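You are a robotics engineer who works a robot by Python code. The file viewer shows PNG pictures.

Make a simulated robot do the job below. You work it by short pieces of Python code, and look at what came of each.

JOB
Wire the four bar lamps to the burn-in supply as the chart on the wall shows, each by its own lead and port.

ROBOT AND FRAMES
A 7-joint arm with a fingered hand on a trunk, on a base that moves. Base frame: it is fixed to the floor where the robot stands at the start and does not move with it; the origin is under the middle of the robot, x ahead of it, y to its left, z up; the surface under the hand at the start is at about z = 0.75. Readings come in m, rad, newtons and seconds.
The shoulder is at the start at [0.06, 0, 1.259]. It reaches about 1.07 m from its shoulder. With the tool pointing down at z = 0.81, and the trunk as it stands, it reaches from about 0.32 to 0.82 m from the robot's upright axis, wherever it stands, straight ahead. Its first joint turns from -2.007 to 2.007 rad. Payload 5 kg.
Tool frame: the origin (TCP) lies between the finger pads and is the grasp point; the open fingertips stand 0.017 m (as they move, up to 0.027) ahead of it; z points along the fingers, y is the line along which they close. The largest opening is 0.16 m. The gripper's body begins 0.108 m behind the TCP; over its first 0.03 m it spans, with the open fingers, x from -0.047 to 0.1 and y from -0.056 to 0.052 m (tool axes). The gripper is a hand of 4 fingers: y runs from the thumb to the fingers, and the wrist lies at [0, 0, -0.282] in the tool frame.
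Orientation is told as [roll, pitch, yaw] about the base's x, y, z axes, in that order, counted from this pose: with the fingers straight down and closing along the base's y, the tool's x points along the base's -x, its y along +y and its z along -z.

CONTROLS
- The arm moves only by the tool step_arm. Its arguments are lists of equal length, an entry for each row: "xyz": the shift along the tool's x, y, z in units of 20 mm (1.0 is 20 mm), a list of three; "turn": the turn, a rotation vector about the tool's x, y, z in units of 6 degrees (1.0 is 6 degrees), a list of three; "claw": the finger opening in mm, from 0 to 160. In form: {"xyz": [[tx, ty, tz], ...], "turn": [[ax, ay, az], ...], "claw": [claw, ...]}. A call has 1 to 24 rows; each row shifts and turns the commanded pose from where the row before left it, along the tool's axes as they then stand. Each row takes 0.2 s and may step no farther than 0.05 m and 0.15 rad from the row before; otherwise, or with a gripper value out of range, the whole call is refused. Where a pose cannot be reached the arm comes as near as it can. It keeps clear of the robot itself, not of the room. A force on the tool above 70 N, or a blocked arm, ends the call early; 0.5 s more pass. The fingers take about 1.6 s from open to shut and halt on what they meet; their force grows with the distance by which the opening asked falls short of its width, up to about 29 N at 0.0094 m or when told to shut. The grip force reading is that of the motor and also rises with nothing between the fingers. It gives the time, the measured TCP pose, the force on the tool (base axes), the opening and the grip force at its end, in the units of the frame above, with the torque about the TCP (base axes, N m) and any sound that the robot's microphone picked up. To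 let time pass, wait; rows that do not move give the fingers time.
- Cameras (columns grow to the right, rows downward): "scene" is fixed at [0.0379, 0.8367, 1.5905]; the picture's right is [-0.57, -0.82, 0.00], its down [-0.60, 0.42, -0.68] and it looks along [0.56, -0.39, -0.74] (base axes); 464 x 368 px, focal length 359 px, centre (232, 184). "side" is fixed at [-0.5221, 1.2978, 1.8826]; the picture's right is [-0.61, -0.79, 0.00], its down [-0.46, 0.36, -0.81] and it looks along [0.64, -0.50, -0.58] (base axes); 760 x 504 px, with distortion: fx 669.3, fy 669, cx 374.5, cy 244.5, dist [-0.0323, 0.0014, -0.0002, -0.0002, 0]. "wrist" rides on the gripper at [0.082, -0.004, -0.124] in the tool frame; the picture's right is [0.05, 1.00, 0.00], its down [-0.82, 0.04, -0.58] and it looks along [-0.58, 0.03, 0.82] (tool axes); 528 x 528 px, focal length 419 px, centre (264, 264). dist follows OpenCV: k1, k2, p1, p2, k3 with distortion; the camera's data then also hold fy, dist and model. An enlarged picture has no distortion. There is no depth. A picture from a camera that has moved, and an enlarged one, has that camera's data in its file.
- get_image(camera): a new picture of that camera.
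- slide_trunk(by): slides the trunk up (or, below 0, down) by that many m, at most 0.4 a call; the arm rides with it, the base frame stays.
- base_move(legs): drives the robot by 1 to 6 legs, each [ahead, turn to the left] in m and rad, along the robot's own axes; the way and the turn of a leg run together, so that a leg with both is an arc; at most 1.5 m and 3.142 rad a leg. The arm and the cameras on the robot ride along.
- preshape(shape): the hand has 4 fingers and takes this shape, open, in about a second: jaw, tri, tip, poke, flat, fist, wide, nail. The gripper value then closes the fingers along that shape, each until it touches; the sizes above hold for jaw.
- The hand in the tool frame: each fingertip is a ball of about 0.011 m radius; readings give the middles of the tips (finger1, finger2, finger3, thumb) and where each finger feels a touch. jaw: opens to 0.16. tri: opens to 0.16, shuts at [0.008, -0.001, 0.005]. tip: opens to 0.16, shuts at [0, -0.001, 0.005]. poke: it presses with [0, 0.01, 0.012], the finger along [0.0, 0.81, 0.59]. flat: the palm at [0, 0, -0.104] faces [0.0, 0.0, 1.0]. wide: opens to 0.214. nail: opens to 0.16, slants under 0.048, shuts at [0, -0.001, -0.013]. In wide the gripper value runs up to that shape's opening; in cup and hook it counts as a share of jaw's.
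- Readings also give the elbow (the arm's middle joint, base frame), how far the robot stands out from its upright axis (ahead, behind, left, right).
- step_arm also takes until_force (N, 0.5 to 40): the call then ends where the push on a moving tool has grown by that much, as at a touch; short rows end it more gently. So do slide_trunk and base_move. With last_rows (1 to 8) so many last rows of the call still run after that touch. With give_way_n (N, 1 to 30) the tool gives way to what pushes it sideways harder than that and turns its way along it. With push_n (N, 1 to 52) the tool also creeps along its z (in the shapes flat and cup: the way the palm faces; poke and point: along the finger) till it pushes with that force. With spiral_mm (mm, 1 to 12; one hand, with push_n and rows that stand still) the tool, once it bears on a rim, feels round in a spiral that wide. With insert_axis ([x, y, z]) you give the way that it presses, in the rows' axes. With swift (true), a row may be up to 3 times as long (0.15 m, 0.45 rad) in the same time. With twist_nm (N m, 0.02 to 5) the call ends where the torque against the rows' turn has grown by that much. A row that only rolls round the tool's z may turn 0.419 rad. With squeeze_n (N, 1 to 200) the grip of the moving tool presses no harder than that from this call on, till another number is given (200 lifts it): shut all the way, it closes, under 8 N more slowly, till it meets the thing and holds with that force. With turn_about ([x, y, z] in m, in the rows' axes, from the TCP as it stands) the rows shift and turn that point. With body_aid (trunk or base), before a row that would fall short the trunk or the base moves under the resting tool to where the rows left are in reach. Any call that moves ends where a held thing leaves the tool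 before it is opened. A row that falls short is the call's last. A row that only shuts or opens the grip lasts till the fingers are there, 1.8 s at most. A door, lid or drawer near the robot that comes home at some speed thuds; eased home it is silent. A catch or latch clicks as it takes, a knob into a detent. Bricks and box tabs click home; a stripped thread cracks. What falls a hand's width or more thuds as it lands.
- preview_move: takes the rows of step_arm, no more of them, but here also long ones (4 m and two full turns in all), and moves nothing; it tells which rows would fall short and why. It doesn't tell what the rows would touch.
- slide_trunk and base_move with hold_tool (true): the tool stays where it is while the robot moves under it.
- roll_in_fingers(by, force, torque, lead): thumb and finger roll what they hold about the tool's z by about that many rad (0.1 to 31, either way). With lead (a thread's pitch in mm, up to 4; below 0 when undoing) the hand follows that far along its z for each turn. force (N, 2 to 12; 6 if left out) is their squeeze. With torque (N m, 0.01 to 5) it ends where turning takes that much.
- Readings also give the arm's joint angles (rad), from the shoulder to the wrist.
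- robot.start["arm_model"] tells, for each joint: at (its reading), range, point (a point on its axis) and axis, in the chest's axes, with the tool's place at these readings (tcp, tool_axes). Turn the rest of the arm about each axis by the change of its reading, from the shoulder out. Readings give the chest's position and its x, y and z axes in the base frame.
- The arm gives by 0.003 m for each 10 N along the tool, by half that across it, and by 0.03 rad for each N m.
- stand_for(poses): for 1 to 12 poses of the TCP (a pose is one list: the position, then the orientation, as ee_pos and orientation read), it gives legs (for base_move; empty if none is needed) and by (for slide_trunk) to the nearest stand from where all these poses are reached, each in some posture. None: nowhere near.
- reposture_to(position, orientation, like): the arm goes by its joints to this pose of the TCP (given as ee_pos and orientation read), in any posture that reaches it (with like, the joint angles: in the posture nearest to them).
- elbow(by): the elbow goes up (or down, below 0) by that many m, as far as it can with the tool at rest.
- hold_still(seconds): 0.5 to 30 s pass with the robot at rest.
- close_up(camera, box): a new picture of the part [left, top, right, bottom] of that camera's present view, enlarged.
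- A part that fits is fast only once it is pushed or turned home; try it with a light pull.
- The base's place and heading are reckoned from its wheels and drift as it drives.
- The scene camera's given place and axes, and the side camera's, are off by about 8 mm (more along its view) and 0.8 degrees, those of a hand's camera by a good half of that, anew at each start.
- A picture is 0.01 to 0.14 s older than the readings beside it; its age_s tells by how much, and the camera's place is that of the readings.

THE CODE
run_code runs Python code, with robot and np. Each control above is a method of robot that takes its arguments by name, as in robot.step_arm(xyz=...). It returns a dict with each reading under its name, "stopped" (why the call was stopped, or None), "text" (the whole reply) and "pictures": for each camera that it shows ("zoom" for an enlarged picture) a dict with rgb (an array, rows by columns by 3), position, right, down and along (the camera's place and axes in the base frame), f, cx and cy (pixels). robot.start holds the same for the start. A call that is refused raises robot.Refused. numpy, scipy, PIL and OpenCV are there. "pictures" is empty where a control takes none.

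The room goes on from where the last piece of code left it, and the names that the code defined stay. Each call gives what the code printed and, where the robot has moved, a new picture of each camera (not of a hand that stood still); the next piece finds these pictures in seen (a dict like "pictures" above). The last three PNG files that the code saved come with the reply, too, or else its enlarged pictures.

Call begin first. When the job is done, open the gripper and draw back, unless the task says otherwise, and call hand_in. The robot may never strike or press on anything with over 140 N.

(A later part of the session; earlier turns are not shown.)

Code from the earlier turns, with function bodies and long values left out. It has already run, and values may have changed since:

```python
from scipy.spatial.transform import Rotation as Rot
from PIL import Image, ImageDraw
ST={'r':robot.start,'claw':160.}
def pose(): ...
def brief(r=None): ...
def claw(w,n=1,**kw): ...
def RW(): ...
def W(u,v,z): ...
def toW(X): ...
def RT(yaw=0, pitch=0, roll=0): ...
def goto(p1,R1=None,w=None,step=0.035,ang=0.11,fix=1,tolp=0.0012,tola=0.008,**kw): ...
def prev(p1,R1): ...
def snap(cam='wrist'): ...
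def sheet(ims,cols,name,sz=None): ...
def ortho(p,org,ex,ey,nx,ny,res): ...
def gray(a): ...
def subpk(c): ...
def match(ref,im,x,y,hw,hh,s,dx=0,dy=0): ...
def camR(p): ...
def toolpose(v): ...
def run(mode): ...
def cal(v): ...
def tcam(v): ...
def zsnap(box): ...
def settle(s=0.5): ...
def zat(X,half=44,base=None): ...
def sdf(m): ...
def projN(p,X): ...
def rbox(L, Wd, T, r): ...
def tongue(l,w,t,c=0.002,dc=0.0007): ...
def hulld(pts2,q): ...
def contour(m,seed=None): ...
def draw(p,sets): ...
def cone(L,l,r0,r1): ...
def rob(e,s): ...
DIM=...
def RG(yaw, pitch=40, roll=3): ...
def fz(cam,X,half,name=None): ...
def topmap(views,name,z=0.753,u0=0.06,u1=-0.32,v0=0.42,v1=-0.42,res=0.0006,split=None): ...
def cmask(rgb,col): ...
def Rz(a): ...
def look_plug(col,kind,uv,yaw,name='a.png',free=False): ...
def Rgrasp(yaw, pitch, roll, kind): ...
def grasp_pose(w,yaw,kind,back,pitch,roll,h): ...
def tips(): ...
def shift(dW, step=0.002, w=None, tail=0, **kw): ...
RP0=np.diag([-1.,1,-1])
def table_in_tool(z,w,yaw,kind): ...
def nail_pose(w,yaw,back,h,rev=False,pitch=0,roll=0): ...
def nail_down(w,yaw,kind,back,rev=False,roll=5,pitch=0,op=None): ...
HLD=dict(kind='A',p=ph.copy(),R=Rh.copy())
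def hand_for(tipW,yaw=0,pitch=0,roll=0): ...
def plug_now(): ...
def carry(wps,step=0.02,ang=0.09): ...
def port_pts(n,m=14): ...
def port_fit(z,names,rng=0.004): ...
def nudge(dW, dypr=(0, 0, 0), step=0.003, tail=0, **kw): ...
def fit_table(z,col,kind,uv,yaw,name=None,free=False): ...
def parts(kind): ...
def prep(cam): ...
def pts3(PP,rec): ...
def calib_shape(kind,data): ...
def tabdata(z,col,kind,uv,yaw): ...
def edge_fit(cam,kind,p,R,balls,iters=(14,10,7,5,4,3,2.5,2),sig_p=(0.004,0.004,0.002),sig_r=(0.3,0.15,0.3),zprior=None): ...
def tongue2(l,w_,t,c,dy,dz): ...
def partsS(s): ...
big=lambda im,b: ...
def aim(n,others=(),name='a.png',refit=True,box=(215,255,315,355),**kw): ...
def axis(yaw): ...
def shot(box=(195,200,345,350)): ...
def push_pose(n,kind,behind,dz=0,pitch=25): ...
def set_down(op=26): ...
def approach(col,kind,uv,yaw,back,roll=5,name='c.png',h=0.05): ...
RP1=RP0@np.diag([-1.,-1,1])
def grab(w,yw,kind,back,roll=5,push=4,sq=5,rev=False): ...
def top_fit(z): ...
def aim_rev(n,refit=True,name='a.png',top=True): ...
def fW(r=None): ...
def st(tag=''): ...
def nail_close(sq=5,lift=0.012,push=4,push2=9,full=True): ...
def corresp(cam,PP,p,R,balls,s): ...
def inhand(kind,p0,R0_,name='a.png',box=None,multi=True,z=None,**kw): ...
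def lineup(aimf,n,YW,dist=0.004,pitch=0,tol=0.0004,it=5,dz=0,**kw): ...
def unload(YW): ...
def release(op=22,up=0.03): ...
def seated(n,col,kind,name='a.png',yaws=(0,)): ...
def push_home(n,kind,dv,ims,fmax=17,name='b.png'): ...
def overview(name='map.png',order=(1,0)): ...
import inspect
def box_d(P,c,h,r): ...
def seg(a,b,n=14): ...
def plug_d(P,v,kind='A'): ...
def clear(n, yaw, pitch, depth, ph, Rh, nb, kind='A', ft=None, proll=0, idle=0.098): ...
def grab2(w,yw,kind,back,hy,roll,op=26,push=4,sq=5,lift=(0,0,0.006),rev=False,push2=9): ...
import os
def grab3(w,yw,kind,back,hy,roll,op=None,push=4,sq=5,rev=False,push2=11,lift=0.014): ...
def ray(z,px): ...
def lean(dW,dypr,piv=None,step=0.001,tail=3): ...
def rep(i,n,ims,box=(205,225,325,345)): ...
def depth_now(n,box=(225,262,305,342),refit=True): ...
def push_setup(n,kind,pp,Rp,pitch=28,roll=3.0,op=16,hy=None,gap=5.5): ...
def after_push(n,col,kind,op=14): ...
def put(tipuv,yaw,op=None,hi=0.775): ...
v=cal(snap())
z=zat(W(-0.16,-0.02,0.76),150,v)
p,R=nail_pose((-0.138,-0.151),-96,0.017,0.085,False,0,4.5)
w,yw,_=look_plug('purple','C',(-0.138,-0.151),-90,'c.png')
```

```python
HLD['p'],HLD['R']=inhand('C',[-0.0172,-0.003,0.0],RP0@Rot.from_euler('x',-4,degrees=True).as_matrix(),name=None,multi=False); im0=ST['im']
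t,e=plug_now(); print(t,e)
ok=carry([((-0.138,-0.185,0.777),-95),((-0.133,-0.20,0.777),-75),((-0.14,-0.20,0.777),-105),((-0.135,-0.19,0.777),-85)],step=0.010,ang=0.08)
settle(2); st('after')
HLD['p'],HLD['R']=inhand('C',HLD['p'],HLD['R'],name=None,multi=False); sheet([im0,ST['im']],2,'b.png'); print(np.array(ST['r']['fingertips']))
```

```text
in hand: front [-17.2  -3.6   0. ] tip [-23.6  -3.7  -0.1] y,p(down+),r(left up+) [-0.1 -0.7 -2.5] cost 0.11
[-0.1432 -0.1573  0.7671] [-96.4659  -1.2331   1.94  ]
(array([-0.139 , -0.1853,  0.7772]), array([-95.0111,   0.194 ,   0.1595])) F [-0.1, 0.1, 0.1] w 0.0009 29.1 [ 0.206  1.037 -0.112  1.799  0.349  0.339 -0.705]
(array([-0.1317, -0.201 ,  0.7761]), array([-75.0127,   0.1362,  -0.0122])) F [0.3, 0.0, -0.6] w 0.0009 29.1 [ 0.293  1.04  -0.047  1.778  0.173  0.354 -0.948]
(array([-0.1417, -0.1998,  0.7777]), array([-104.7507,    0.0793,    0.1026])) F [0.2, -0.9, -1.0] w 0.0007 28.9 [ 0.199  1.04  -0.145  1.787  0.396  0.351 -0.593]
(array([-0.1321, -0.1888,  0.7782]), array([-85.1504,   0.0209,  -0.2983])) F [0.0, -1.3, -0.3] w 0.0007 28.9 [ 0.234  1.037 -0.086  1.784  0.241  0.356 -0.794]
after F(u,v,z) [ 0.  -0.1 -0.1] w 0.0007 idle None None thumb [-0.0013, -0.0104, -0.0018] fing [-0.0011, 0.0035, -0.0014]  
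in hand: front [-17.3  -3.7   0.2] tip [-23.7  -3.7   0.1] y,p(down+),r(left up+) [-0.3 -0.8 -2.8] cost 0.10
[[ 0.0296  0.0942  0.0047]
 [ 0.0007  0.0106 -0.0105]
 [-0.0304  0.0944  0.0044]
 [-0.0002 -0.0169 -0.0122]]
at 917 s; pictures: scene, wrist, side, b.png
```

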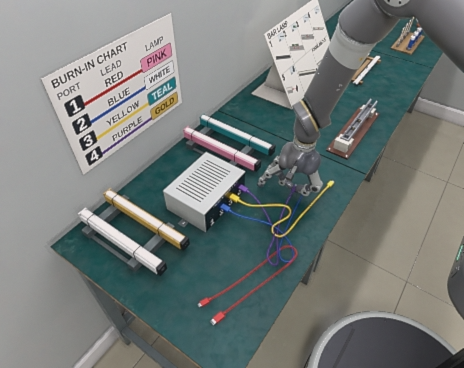

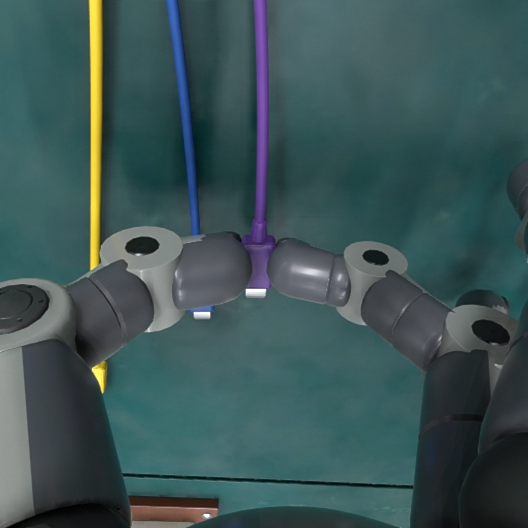

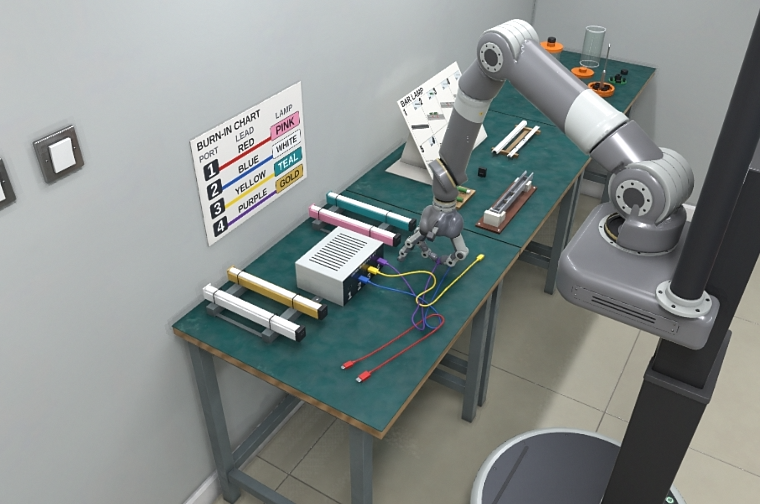

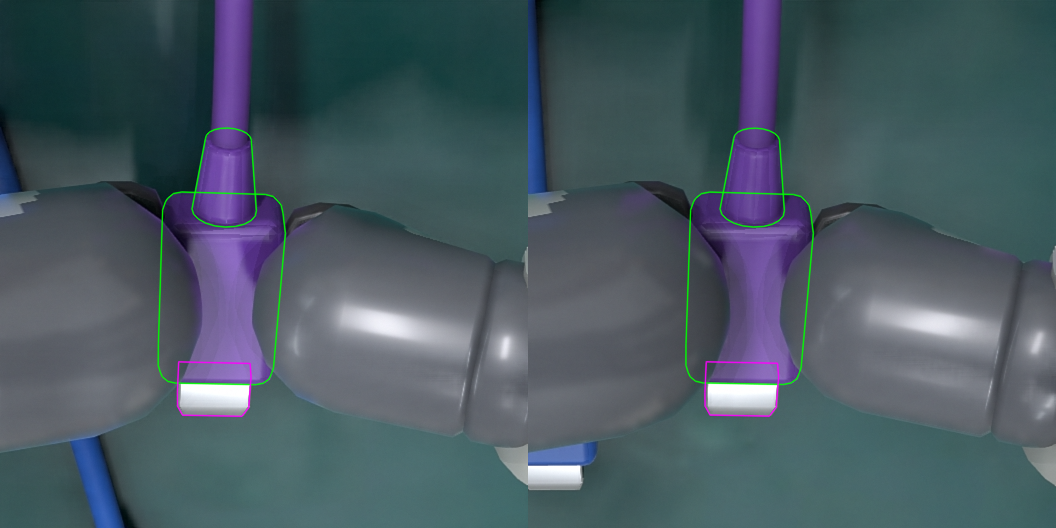

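```python
ok=carry([((-0.135,-0.24,0.777),-88),((-0.138,-0.288,0.775),-88)],step=0.008,ang=0.08); settle(); st()
fz('side',W(-0.15,-0.04,0.76),60,'b.png')
if ok:
    put((-0.138,-0.288),-88,op=19)
    w,yw,_=look_plug('purple','C',(-0.138,-0.278),-88,'c.png'); print(tips())
```

```text
(array([-0.1362, -0.2415,  0.7762]), array([-87.7566,  -0.4092,   0.0148])) F [-0.3, 0.5, -0.3] w 0.0007 28.8 [ 0.332  1.054 -0.084  1.737  0.22   0.377 -0.836]
(array([-0.1385, -0.2873,  0.7748]), array([-88.0423,   0.1634,  -0.0455])) F [0.1, 0.4, -0.2] w 0.0007 28.8 [ 0.407  1.082 -0.098  1.663  0.225  0.443 -0.941]
 F(u,v,z) [-0.1  0.1 -0.2] w 0.0007 idle None None thumb [-0.001, -0.0105, -0.0026] fing [-0.0003, 0.0033, -0.0012]  
(array([-0.1368, -0.2899,  0.7758]), array([-88.0423,   0.1634,  -0.0455])) F [-0.2, -0.5, -0.1] w 0.0007 28.7 [ 0.405  1.084 -0.098  1.66   0.223  0.445 -0.941]
(array([-0.1379, -0.2873,  0.7598]), array([-88.1569,   0.0488,  -0.0449])) F [0.3, 0.7, -0.5] w 0.0007 29.5 [ 0.408  1.117 -0.091  1.646  0.232  0.422 -0.935]
set F(u,v,z) [-0.1 -0.6  2.8] w 0.0007 idle [0.0301, 0.0934, 0.0138] [-0.0298, 0.095, 0.0125] thumb [-0.0011, -0.0101, -0.0024] fing [-0.0015, 0.0038, -0.0014] stop 
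plug z 0.7575279251316247
purple C front at [-0.1395 -0.2797  0.7539] yaw -87.9 tilt [-0.  0.] inliers 215 / 221
[[-0.0144 -0.2283  0.8169]
 [-0.1173 -0.2628  0.809 ]
 [-0.0132 -0.2885  0.8153]
 [-0.1604 -0.2641  0.808 ]]
at 930 s; pictures: scene, wrist, side, b.png, c.png
```

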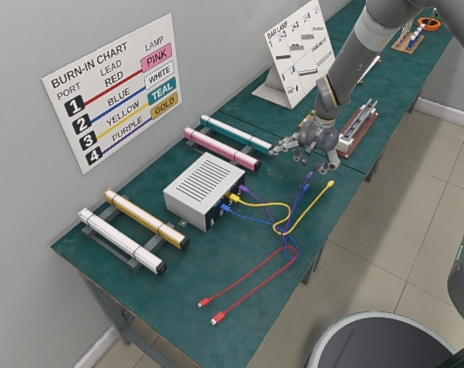

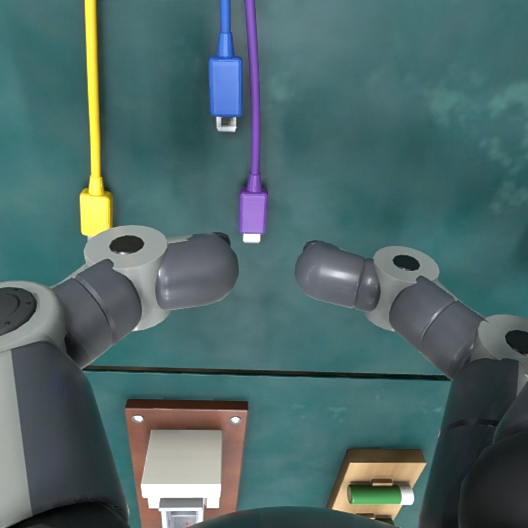

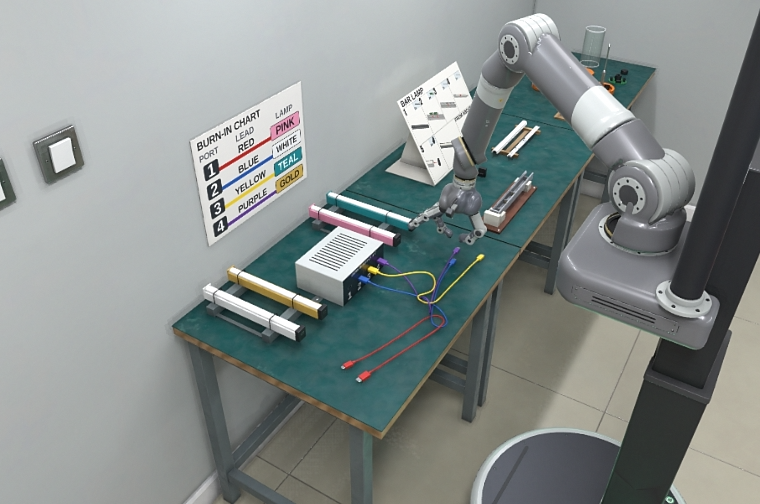

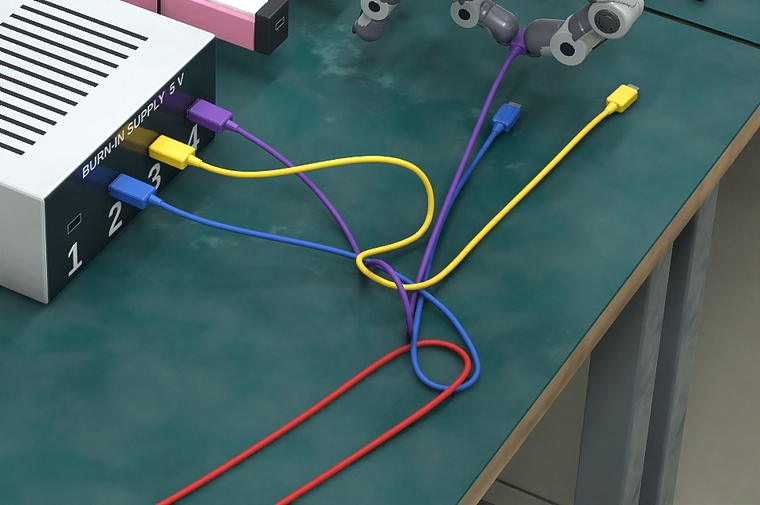

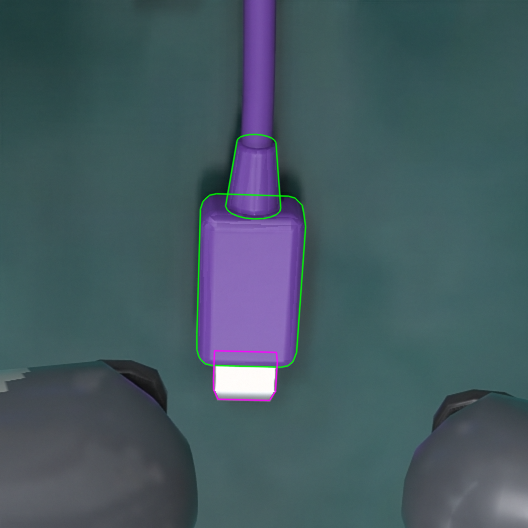

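```python
src_=inspect.getsource(grab3).replace("[(1 if rev else -1)*back,-0.001,-0.005],HLD['RP'],name='t.png',box=box)","[(1 if rev else -1)*back,-0.002,-0.005 if kind=='A' else -0.0015],HLD['RP'],name='t.png',box=box,multi=(kind=='A'))")
exec(src_)
grab3(w,yw,'C',0.017,yw+1,4.5,op=20)
```

```text
hover F(u,v,z) [-0.6 -0.5  0.3] w 0.0195 idle None None thumb None fing None  
t 937.9 stop None p [0.5556, 0.175, 0.7502] o [0.073, -0.001, -1.158] F [0.1, 0.6, 1.0] T [-0.03, 0.0, -0.01] w 0.0201 gf 0.2
    mean force : [0.42, 0.34, 0.4]
    touch : [None, None, None, [0.0004, -0.024, -0.0023]]
in hand: front [-17.5  -0.8  -3.8] tip [-23.9  -1.   -3.8] y,p(down+),r(left up+) [-1.3 -0.5 -4.4] cost 0.12
pinch spot in tool [-0.5317 -0.4322 -3.6309]
closed F(u,v,z) [-0.1  0.   2.7] w 0.008 idle [0.0304, 0.1056, 0.0083] [-0.0299, 0.1064, 0.0082] thumb [0.0002, -0.0108, -0.007] fing [-0.0003, 0.0036, -0.0082]  
pressed 0.7497 F(u,v,z) [0.6 2.  9.1] w 0.0079 idle [0.0296, 0.1041, 0.0084] [-0.0299, 0.1068, 0.0088] thumb [-0.0002, -0.0122, -0.0074] fing [-0.0004, 0.0052, -0.0071]  
12 N 0.7494 F(u,v,z) [ 0.2  1.1 10.8] w 0.0079 idle None None thumb [-0.0001, -0.0096, -0.0069] fing [0.0004, 0.0056, -0.0077]  
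pressed 0.7492 F(u,v,z) [-1.4  0.5 10.8] w 0.0084 idle None None thumb [0.0004, -0.0116, -0.007] fing [0.0, 0.0047, -0.0071]  
full 0.7492 F(u,v,z) [-1.3  0.7 10.6] w 0.0084 idle None None thumb [0.0001, -0.0109, -0.0069] fing [-0.0002, 0.0047, -0.0079]  
lifted F(u,v,z) [ 0.3 -0.1 -0.4] w 0.0018 idle None None thumb [-0.0004, -0.0087, -0.0027] fing [-0.0013, 0.0053, -0.0006]  
in hand: front [-17.2  -1.5  -1.1] tip [-23.6  -1.5  -1.2] y,p(down+),r(left up+) [-0.1 -0.4 -3.5] cost 0.16
[[ 0.0298  0.0967  0.0024]
 [-0.0013  0.0119 -0.0101]
 [-0.0298  0.0967  0.0029]
 [ 0.     -0.0158 -0.0143]]
at 952 s; pictures: scene, wrist, side, a.png
```

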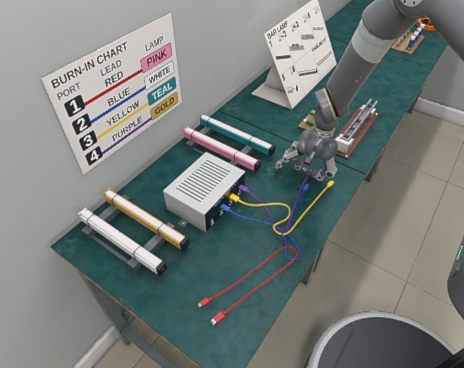

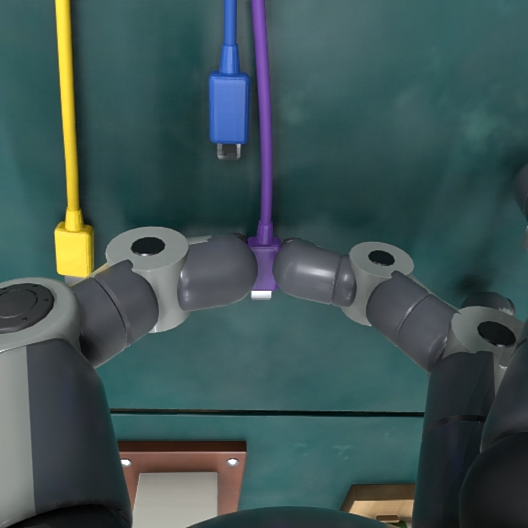

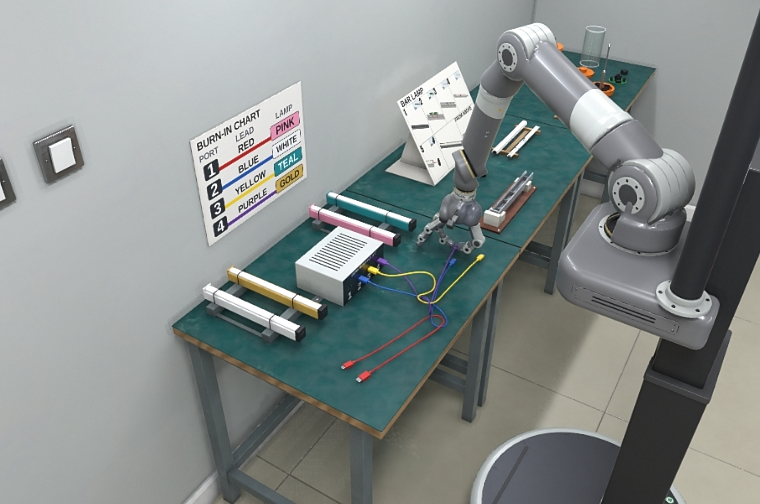

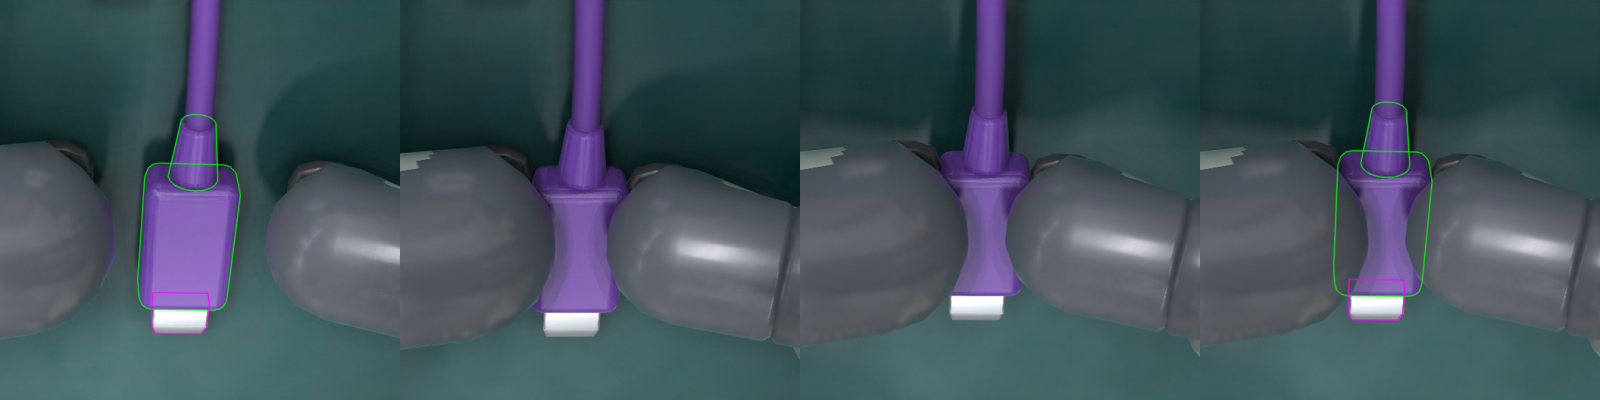

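```python
ok=carry([((-0.135,-0.262,0.835),-80),((-0.085,-0.175,0.90),-50),((-0.05,-0.07,0.93),-15),((-0.04,0.03,0.93),15),((-0.04,0.11,0.90),35)],step=0.013,ang=0.07)
settle(); st()
fz('side',W(-0.12,0.03,0.79),80,'b.png')
```

```text
(array([-0.1363, -0.2626,  0.8365]), array([-80.2406,   0.2658,   0.1145])) F [0.6, -0.9, -0.2] w 0.0018 29.8 [ 0.394  0.925 -0.066  1.791  0.143  0.457 -0.986]
(array([-0.0844, -0.1752,  0.8985]), array([-50.2732,  -0.1933,  -0.1133])) F [0.3, 0.5, -0.7] w 0.0015 29.0 [ 0.297  0.808  0.019  1.789 -0.079  0.599 -1.225]
(array([-0.0499, -0.0686,  0.9298]), array([-14.7498,   0.2078,  -0.1145])) F [-0.6, 0.6, -0.4] w 0.0012 29.6 [ 0.239  0.78   0.169  1.744 -0.288  0.733 -1.571]
(array([-0.0413,  0.0293,  0.9318]), array([15.2154, -0.1358, -0.0562])) F [-0.4, 0.2, -0.3] w 0.001 29.6 [ 0.152  0.805  0.262  1.709 -0.414  0.785 -1.869]
(array([-0.0393,  0.1078,  0.8985]), array([34.6366, -0.1349,  0.2303])) F [0.9, -0.9, 0.2] w 0.001 28.6 [ 0.063  0.906  0.319  1.634 -0.52   0.796 -2.021]
 F(u,v,z) [ 0.1 -0.3  0.1] w 0.001 idle None None thumb [-0.0008, -0.0073, -0.002] fing [-0.0009, 0.0048, -0.0011]
at 963 s; pictures: scene, wrist, side, b.png
```

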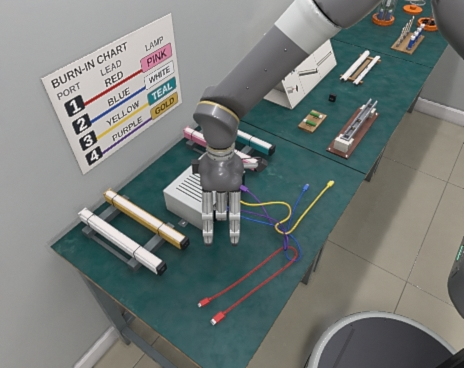

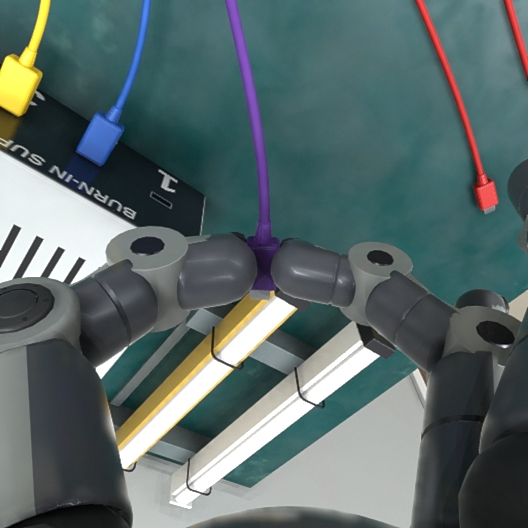

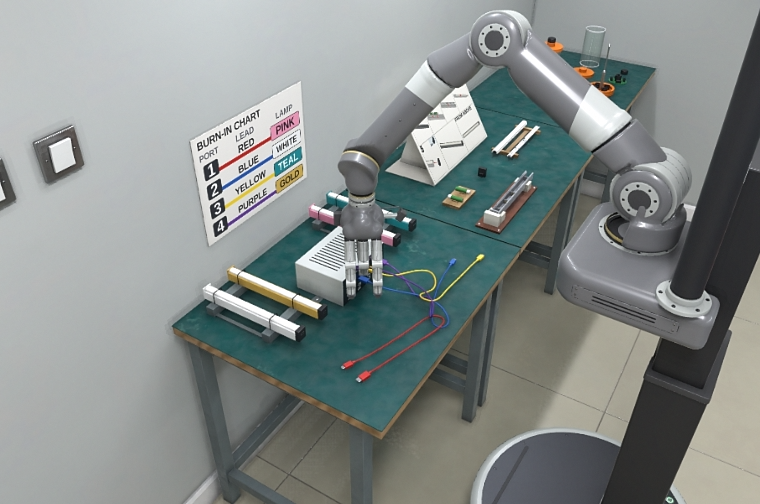

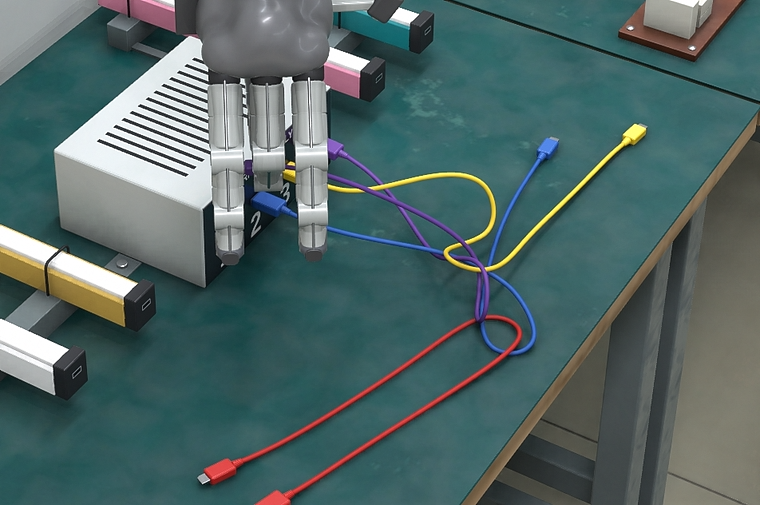

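```python
ok=carry([((-0.05,0.165,0.84),42),((-0.065,0.19,0.79),48)],step=0.013,ang=0.07)
HLD['p'],HLD['R']=inhand('C',HLD['p']+[0,0,0.001],HLD['R'],name='a.png',multi=False)
put((-0.068,0.19),50,op=20)
r=shift([0,0,0.08],0.02)
vs=overview(order=(0,1))
```

```text
(array([-0.0494,  0.1655,  0.8423]), array([42.2013,  0.2082,  0.0001])) F [0.9, 0.4, 0.9] w 0.0009 29.1 [-0.044  1.03   0.311  1.578 -0.569  0.735 -2.   ]
(array([-0.0661,  0.1915,  0.7889]), array([47.8172, -0.136 , -0.1135])) F [-0.7, -0.5, -0.6] w 0.0009 29.5 [-0.094  1.131  0.302  1.55  -0.602  0.651 -1.991]
in hand: front [-17.2  -1.9  -0.9] tip [-23.6  -1.9  -1. ] y,p(down+),r(left up+) [ 0.  -1.1  0.7] cost 0.09
(array([-0.0673,  0.1893,  0.7737]), array([50.253 , -0.3532,  0.1653])) F [-0.5, 1.1, 0.7] w 0.0009 28.3 [-0.169  1.134  0.234  1.569 -0.641  0.585 -1.915]
(array([-0.0691,  0.1914,  0.7645]), array([50.4238,  0.1624,  0.2229])) F [-0.2, -0.8, 3.6] w 0.0009 28.7 [-0.175  1.159  0.232  1.552 -0.642  0.588 -1.916]
set F(u,v,z) [-0.4 -2.   5.6] w 0.0009 idle [0.03, 0.0952, 0.0137] [-0.0307, 0.0954, 0.0124] thumb [-0.0009, -0.0075, -0.002] fing [-0.0012, 0.0049, -0.0015] stop 
plug z 0.7635887019478845
at 976 s; pictures: scene, wrist, side, a.png, map.png
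```

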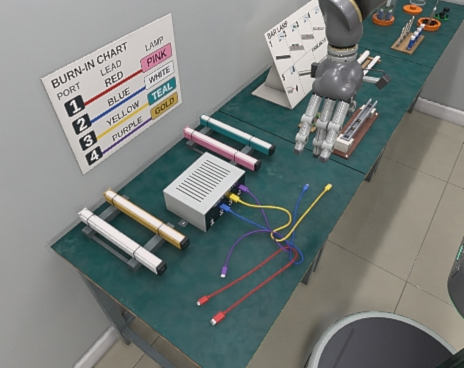

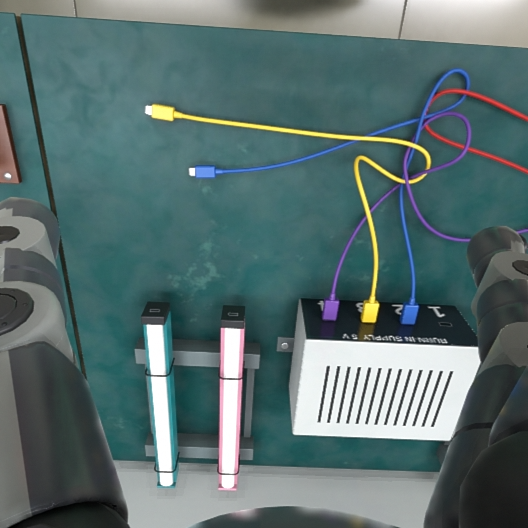

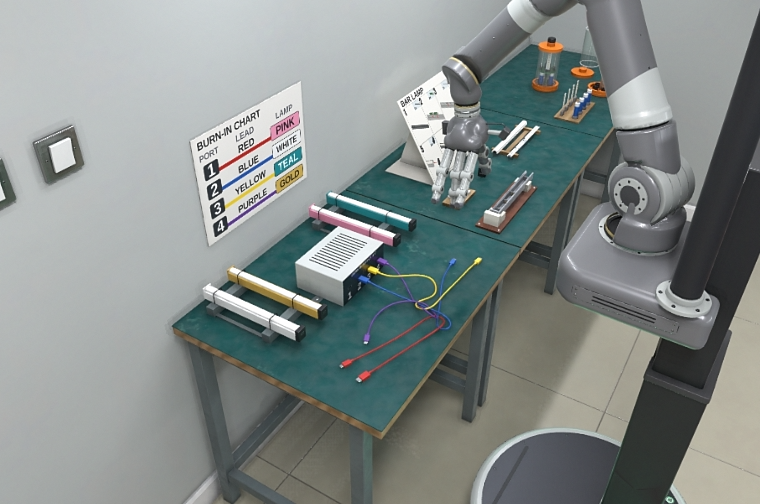

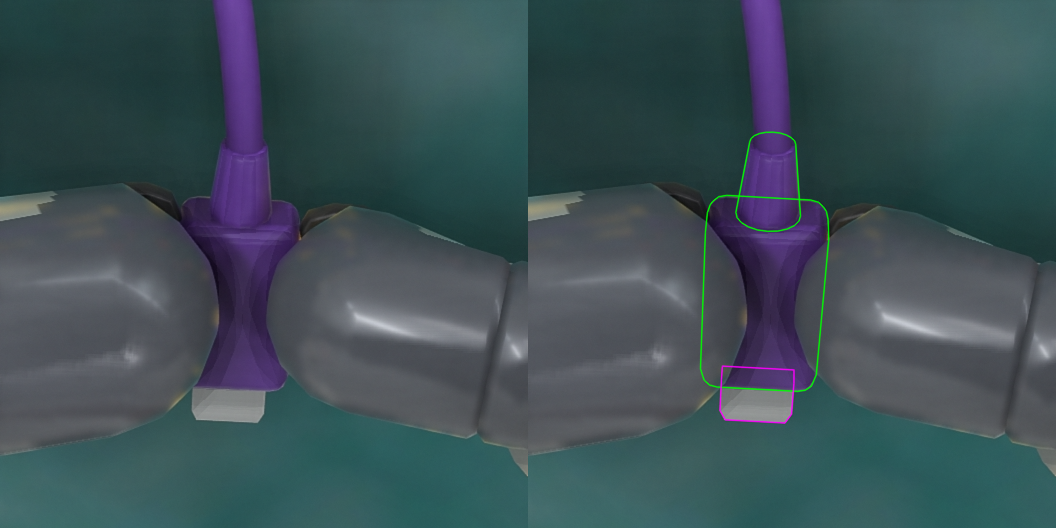

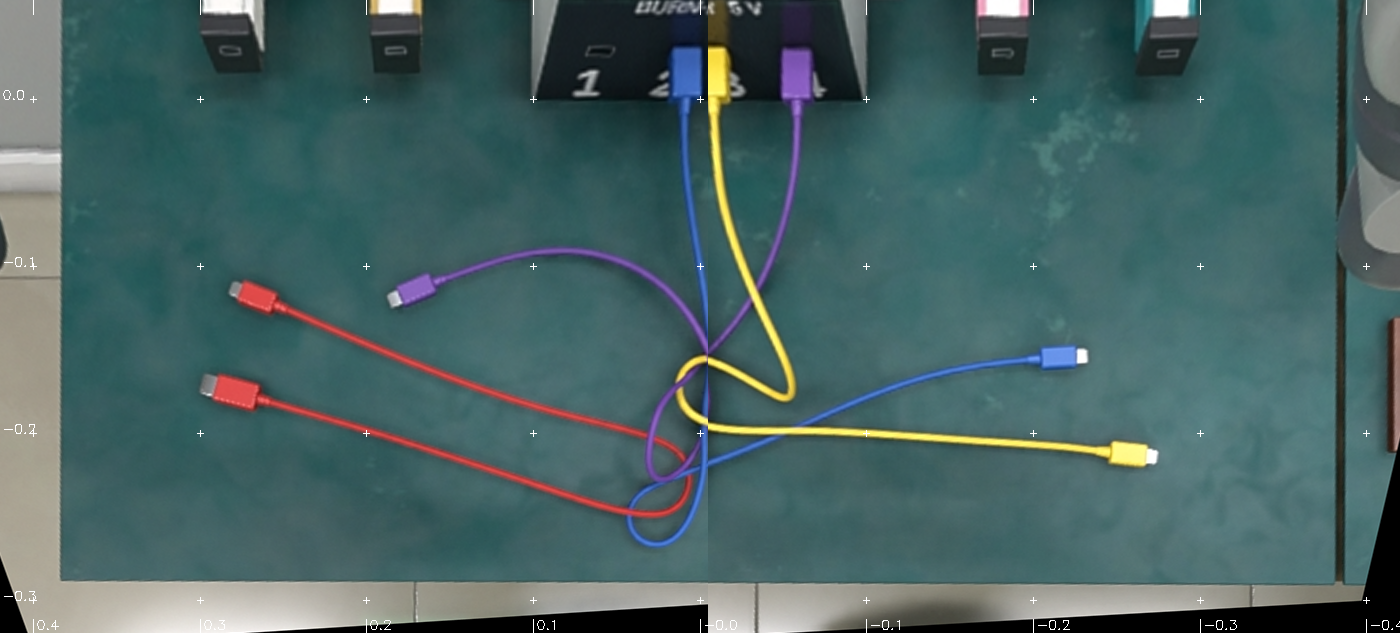

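```python
def put(tipuv,yaw,op=None,hi=0.775):
    roll=max(0,4.5+Rot.from_matrix(HLD['RP'].T@HLD['R']).as_euler('ZYX',degrees=True)[2]*(1 if HLD['RP'] is RP0 else -1))*(1 if HLD['RP'] is RP0 else -1)
    for zz in (hi,0.762):
        r=goto(*hand_for((tipuv[0],tipuv[1],zz),yaw,0,roll),fix=0,step=0.008,ang=0.06); assert not r['stopped']
    r=shift([0,0,-0.0045],0.0015,tail=1)
    r=shift([0,0,-0.006],0.00075,until_force=2.5); st('set'); zz=plug_now()[0][2]; print('plug z',zz)
    assert zz<0.7585,'not down: still held'
    settle(1); r=claw(op or DIM[HLD['kind']]['W']*1000+8,4); r=shift([0,0,0.01],0.003); r=shift([0,0,0.03],0.008)
_ov=overview
def overview(**kw):
    assert ST['claw']>5,'hand is shut on something'
    return _ov(**kw)
r=goto(W(-0.21,0.02,0.96),RT(0,-20),w=160,fix=0,step=0.045); settle(); v=cal(snap()); z=zat(W(-0.19,0.0,0.76),110,v); z2=zat(W(-0.115,0.17,0.755),50,v); sheet([z['rgb'],z2['rgb']],2,'b.png')
fz('side',W(-0.18,0.0,0.76),36,'c.png')
```

```text
at 978 s; pictures: scene, wrist, side, b.png, c.png
```

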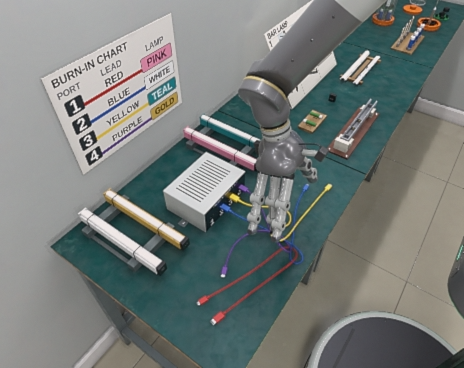

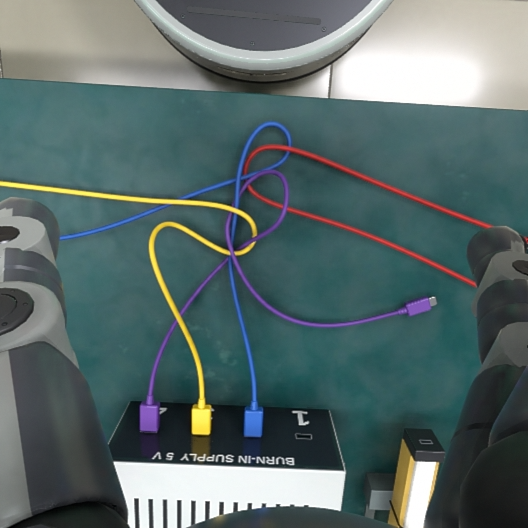

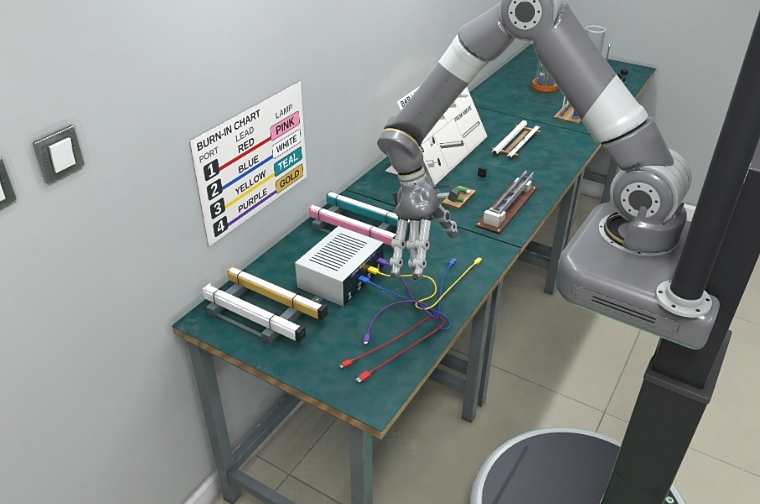

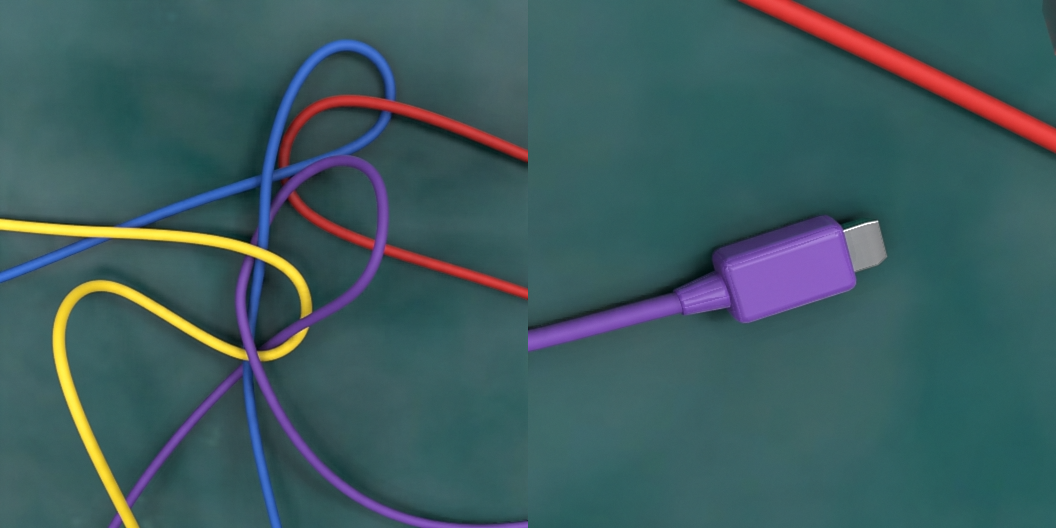

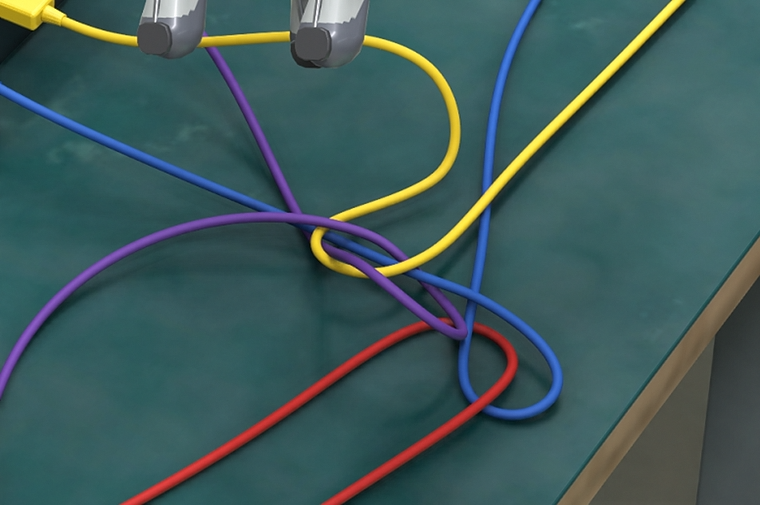

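```python
for y in (-70,-140,-210):
    r=goto(W(-0.20,-0.20,0.93),RT(y,0),w=22,fix=0,step=0.04,ang=0.14); assert not r['stopped']
print(r['joint angles'])
p,R=nail_pose((-0.213,-0.268),-93-360,0.017,0.06,True,0,-4.5); r=goto(p,R,w=22,fix=0); brief(); print(r['joint angles'])
w,yw,_=look_plug('yellow','C',(-0.213,-0.268),-93,'c.png'); print(tips())
```

```text
[-0.23, 0.806, -0.756, 2.044, 0.719, 0.78, 0.717]
t 988.2 stop None p [0.4815, 0.1583, 0.8078] o [-0.078, 0.002, 1.876] F [-0.4, -0.4, 0.7] T [0.03, 0.03, 0.0] w 0.0218 gf 0.0
    joints allow a turn about the tool's z of : [1.745, -6.283]
[-0.096, 1.127, -0.721, 1.983, 1.3, 0.761, 1.285]
yellow C front at [-0.2132 -0.2678  0.754 ] yaw -96.5 tilt [0.0001 0.    ] inliers 181 / 235
[[-0.3405 -0.2754  0.8129]
 [-0.2365 -0.2505  0.8179]
 [-0.3388 -0.215   0.8122]
 [-0.1903 -0.2531  0.824 ]]
at 989 s; pictures: scene, wrist, side, c.png
```

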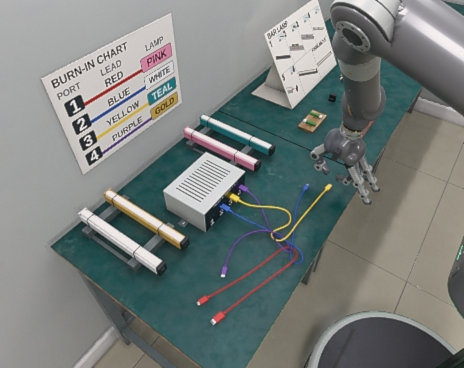

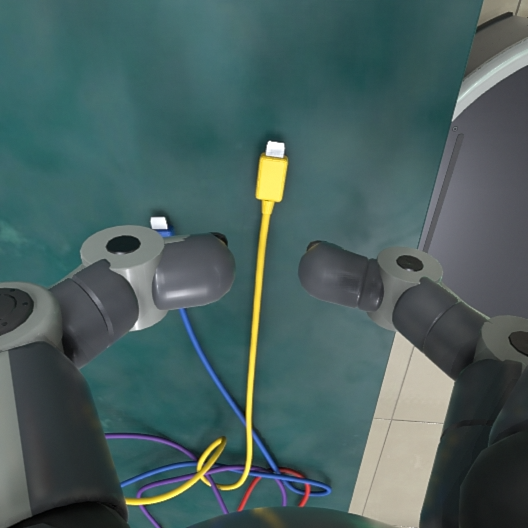

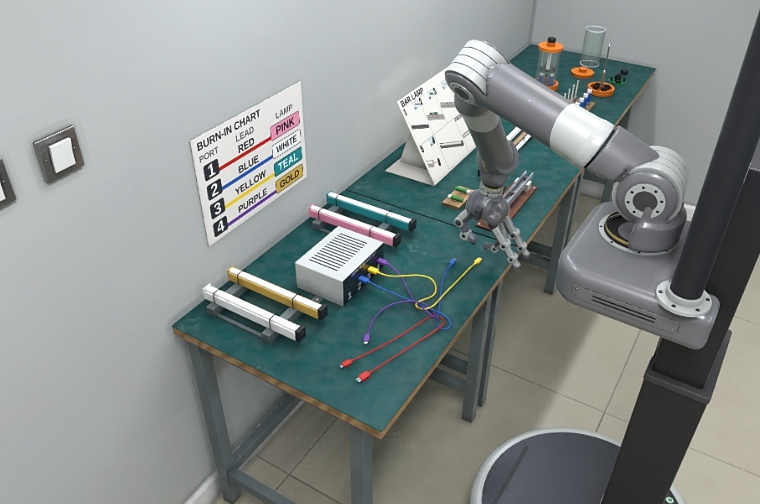

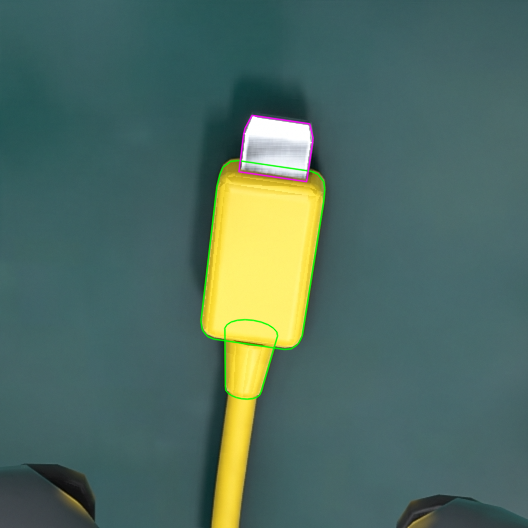

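```python
def grab4(w,yw,kind,back,hy,roll,op=None,push=4,rev=False,lift=0.014):
    op=op or DIM[kind]['W']*1000+8
    c=np.array(w[:2])-back*axis(yw)[:2]
    p,R=nail_pose(c,hy,0,0.028,rev,0,roll); r=goto(p,R,w=op,step=0.008,fix=0); st('hover')
    nail_down(c,hy,kind,0,roll=roll,op=op,rev=rev)
    box=(195,150,345,300) if rev else (195,180,345,330); HLD.update(kind=kind,box=box,RP=RP1 if rev else RP0)
    zg=cal(zsnap(box)); pt,Rt=table_in_tool(zg,w,yw,kind)
    pf,Rf=inhand(kind,pt,Rt,name=None,z=zg['raw'],multi=False); ims=[ST['im']]
    cc=pf+Rf@[-back,0,0]; print('pinch spot in tool',cc*1000)
    p,R=pose(); d=RW().T@R@[cc[0],cc[1]+0.0015,0]; d[2]=0
    if np.linalg.norm(d)>0.0009:
        shift([0,0,0.001]); shift(d,0.002,tail=1); shift([0,0,-0.003],0.00075,until_force=2.5)
    r=claw(ST['claw'],3,push_n=push)
    r=claw(0,3,push_n=push,squeeze_n=5); st('closed %.4f'%pose()[0][2])
    r=claw(0,4,squeeze_n=12); st('12 N %.4f gf %.0f'%(pose()[0][2],r['gripper_force']))
    r=claw(0,8,squeeze_n=200); st('full %.4f gf %.0f'%(pose()[0][2],r['gripper_force'])); ims.append(shot(box))
    r=shift([0,0,0.005],0.0015,tail=1); r=shift([0,0,lift],0.003,tail=1); r=claw(0,4,squeeze_n=200); st('lifted gf %.0f'%r['gripper_force'])
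    z0=-0.0015-(r['grip_width']-0.0015)*0.8 if kind=='C' else -0.005
    HLD['p'],HLD['R']=inhand(kind,[(1 if rev else -1)*back,-0.0015,z0],HLD['RP'],name='t.png',box=box,multi=(kind=='A'))
    t=np.array(Image.open('t.png')); sheet(ims+[t[:,:528],t[:,528:]],4,'a.png',sz=400); os.remove('t.png'); print(np.array(ST['r']['fingertips']))
grab4(w,yw,'C',0.017,yw,0.5,rev=True)
```

```text
hover F(u,v,z) [ 0.4 -0.   0.6] w 0.0218 idle None None thumb None fing None  
t 996.5 stop None p [0.4799, 0.1595, 0.7494] o [0.007, -0.002, 1.823] F [-0.2, 0.2, 1.4] T [-0.03, -0.05, 0.01] w 0.0206 gf 0.1
    mean force : [0.24, 0.19, 0.92]
    touch : [None, None, None, [0.0, -0.0226, -0.0011]]
in hand: front [18.1 -2.6 -5.7] tip [24.5 -2.6 -5.6] y,p(down+),r(left up+) [-0.5  0.   0.3] cost 0.12
pinch spot in tool [ 1.1296 -2.7895 -5.6619]
closed 0.7480 F(u,v,z) [0.6 0.3 3.9] w 0.01 idle None None thumb [-0.0004, -0.0139, -0.0058] fing [-0.0002, 0.0082, -0.007]  
12 N 0.7480 gf 12 F(u,v,z) [-0.1  0.1  2.9] w 0.0079 idle None None thumb [0.0001, -0.008, -0.0099] fing [0.0007, 0.0055, -0.0092]  
full 0.7484 gf 29 F(u,v,z) [0.  0.1 3.6] w 0.006 idle None None thumb [0.0003, -0.008, -0.0064] fing [0.0015, 0.0048, -0.0057]  
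lifted gf 28 F(u,v,z) [-0.  -0.1  0. ] w 0.0059 idle None None thumb [-0.0005, -0.0082, -0.0064] fing [0.001, 0.0052, -0.006]  
in hand: front [17.4 -1.4 -6.3] tip [23.8 -1.4 -6.3] y,p(down+),r(left up+) [-0.1 -0.   0.7] cost 0.14
[[ 0.0298  0.0934  0.0042]
 [-0.0001  0.0131 -0.0118]
 [-0.0294  0.0942  0.0047]
 [-0.0013 -0.0164 -0.0142]]
at 1007 s; pictures: scene, wrist, side, a.png
```

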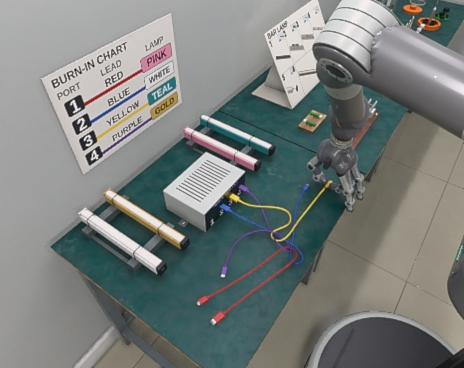

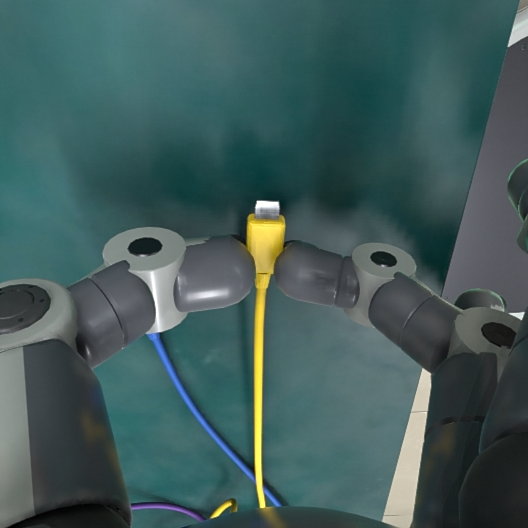

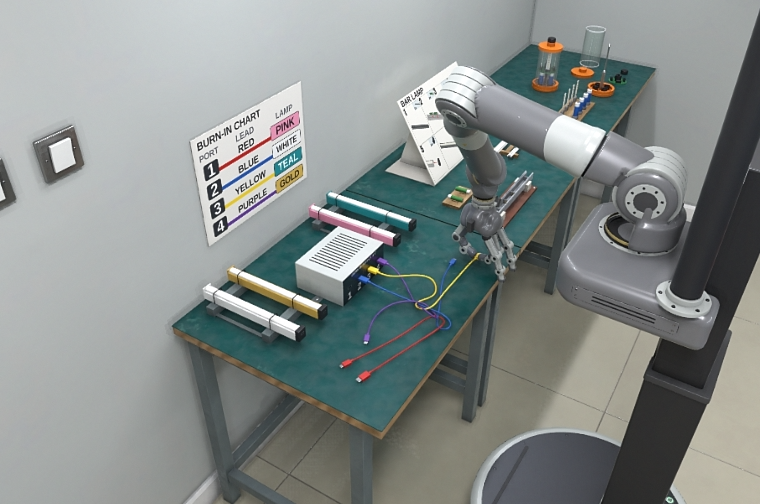

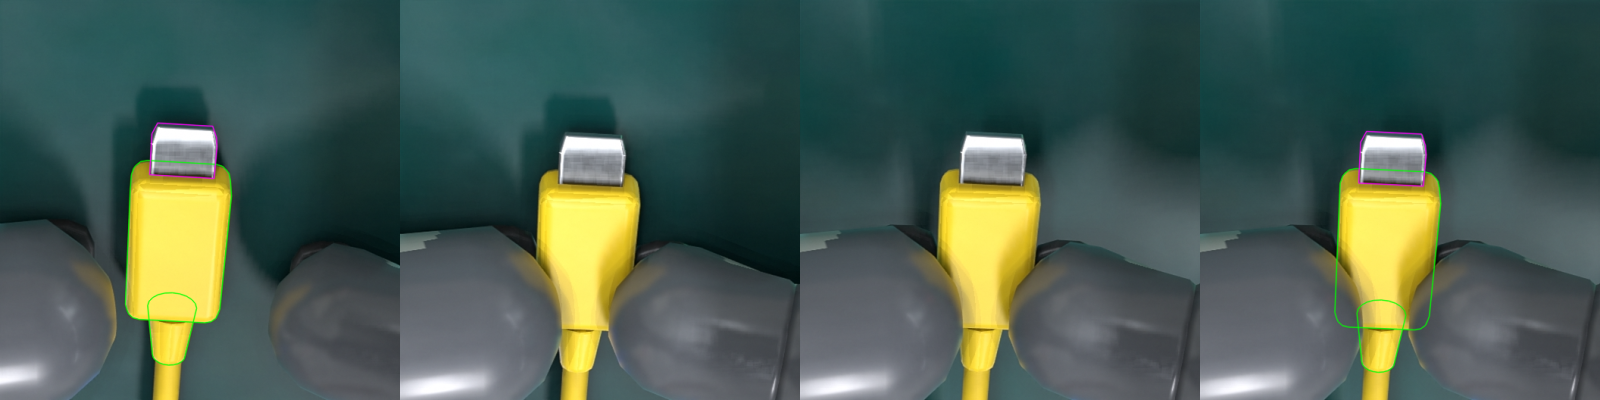

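```python
ok=carry([((-0.205,-0.268,0.82),-92),((-0.14,-0.285,0.83),-78),((-0.075,-0.295,0.81),-65)],step=0.012,ang=0.07); settle(); st()
fz('side',W(-0.13,-0.1,0.76),70,'b.png')
assert ok
put((-0.075,-0.295),-65,op=20)
w,yw,_=look_plug('yellow','C',(-0.082,-0.283),-75,'c.png'); print(tips())
```

```text
(array([-0.2048, -0.2692,  0.8192]), array([-92.1591,   0.197 ,  -0.1471])) F [0.4, -0.1, 0.0] w 0.0058 28.5 [-0.159  1.168 -0.777  1.902  1.089  0.85   1.478]
(array([-0.1391, -0.2824,  0.8299]), array([-78.122 ,  -0.2601,   0.3696])) F [-0.9, 0.8, 0.4] w 0.0048 29.4 [-0.129  1.19  -0.778  1.719  0.93   0.908  1.407]
(array([-0.0766, -0.2971,  0.8085]), array([-65.23  ,   0.082 ,  -0.3188])) F [-0.1, 0.8, 0.3] w 0.0047 29.0 [-0.063  1.295 -0.754  1.461  0.799  0.983  1.346]
 F(u,v,z) [ 0.5  0.1 -0.1] w 0.0047 idle None None thumb [-0.0002, -0.0081, -0.0073] fing [0.0009, 0.005, -0.005]  
set F(u,v,z) [0.6 1.6 2.5] w 0.0047 idle [0.0297, 0.0932, 0.0135] [-0.0298, 0.0941, 0.0141] thumb [0.0001, -0.0077, -0.0067] fing [0.001, 0.0051, -0.0057] stop 
plug z 0.7595037015504288
Traceback (most recent call last):
  File "code128", line 5, in <module>
    put((-0.075,-0.295),-65,op=20)
    ~~~^^^^^^^^^^^^^^^^^^^^^^^^^^^
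  File "code125", line 8, in put
    assert zz<0.7585,'not down: still held'
           ^^^^^^^^^
AssertionError: not down: still held
at 1017 s; pictures: scene, wrist, side, b.png
```

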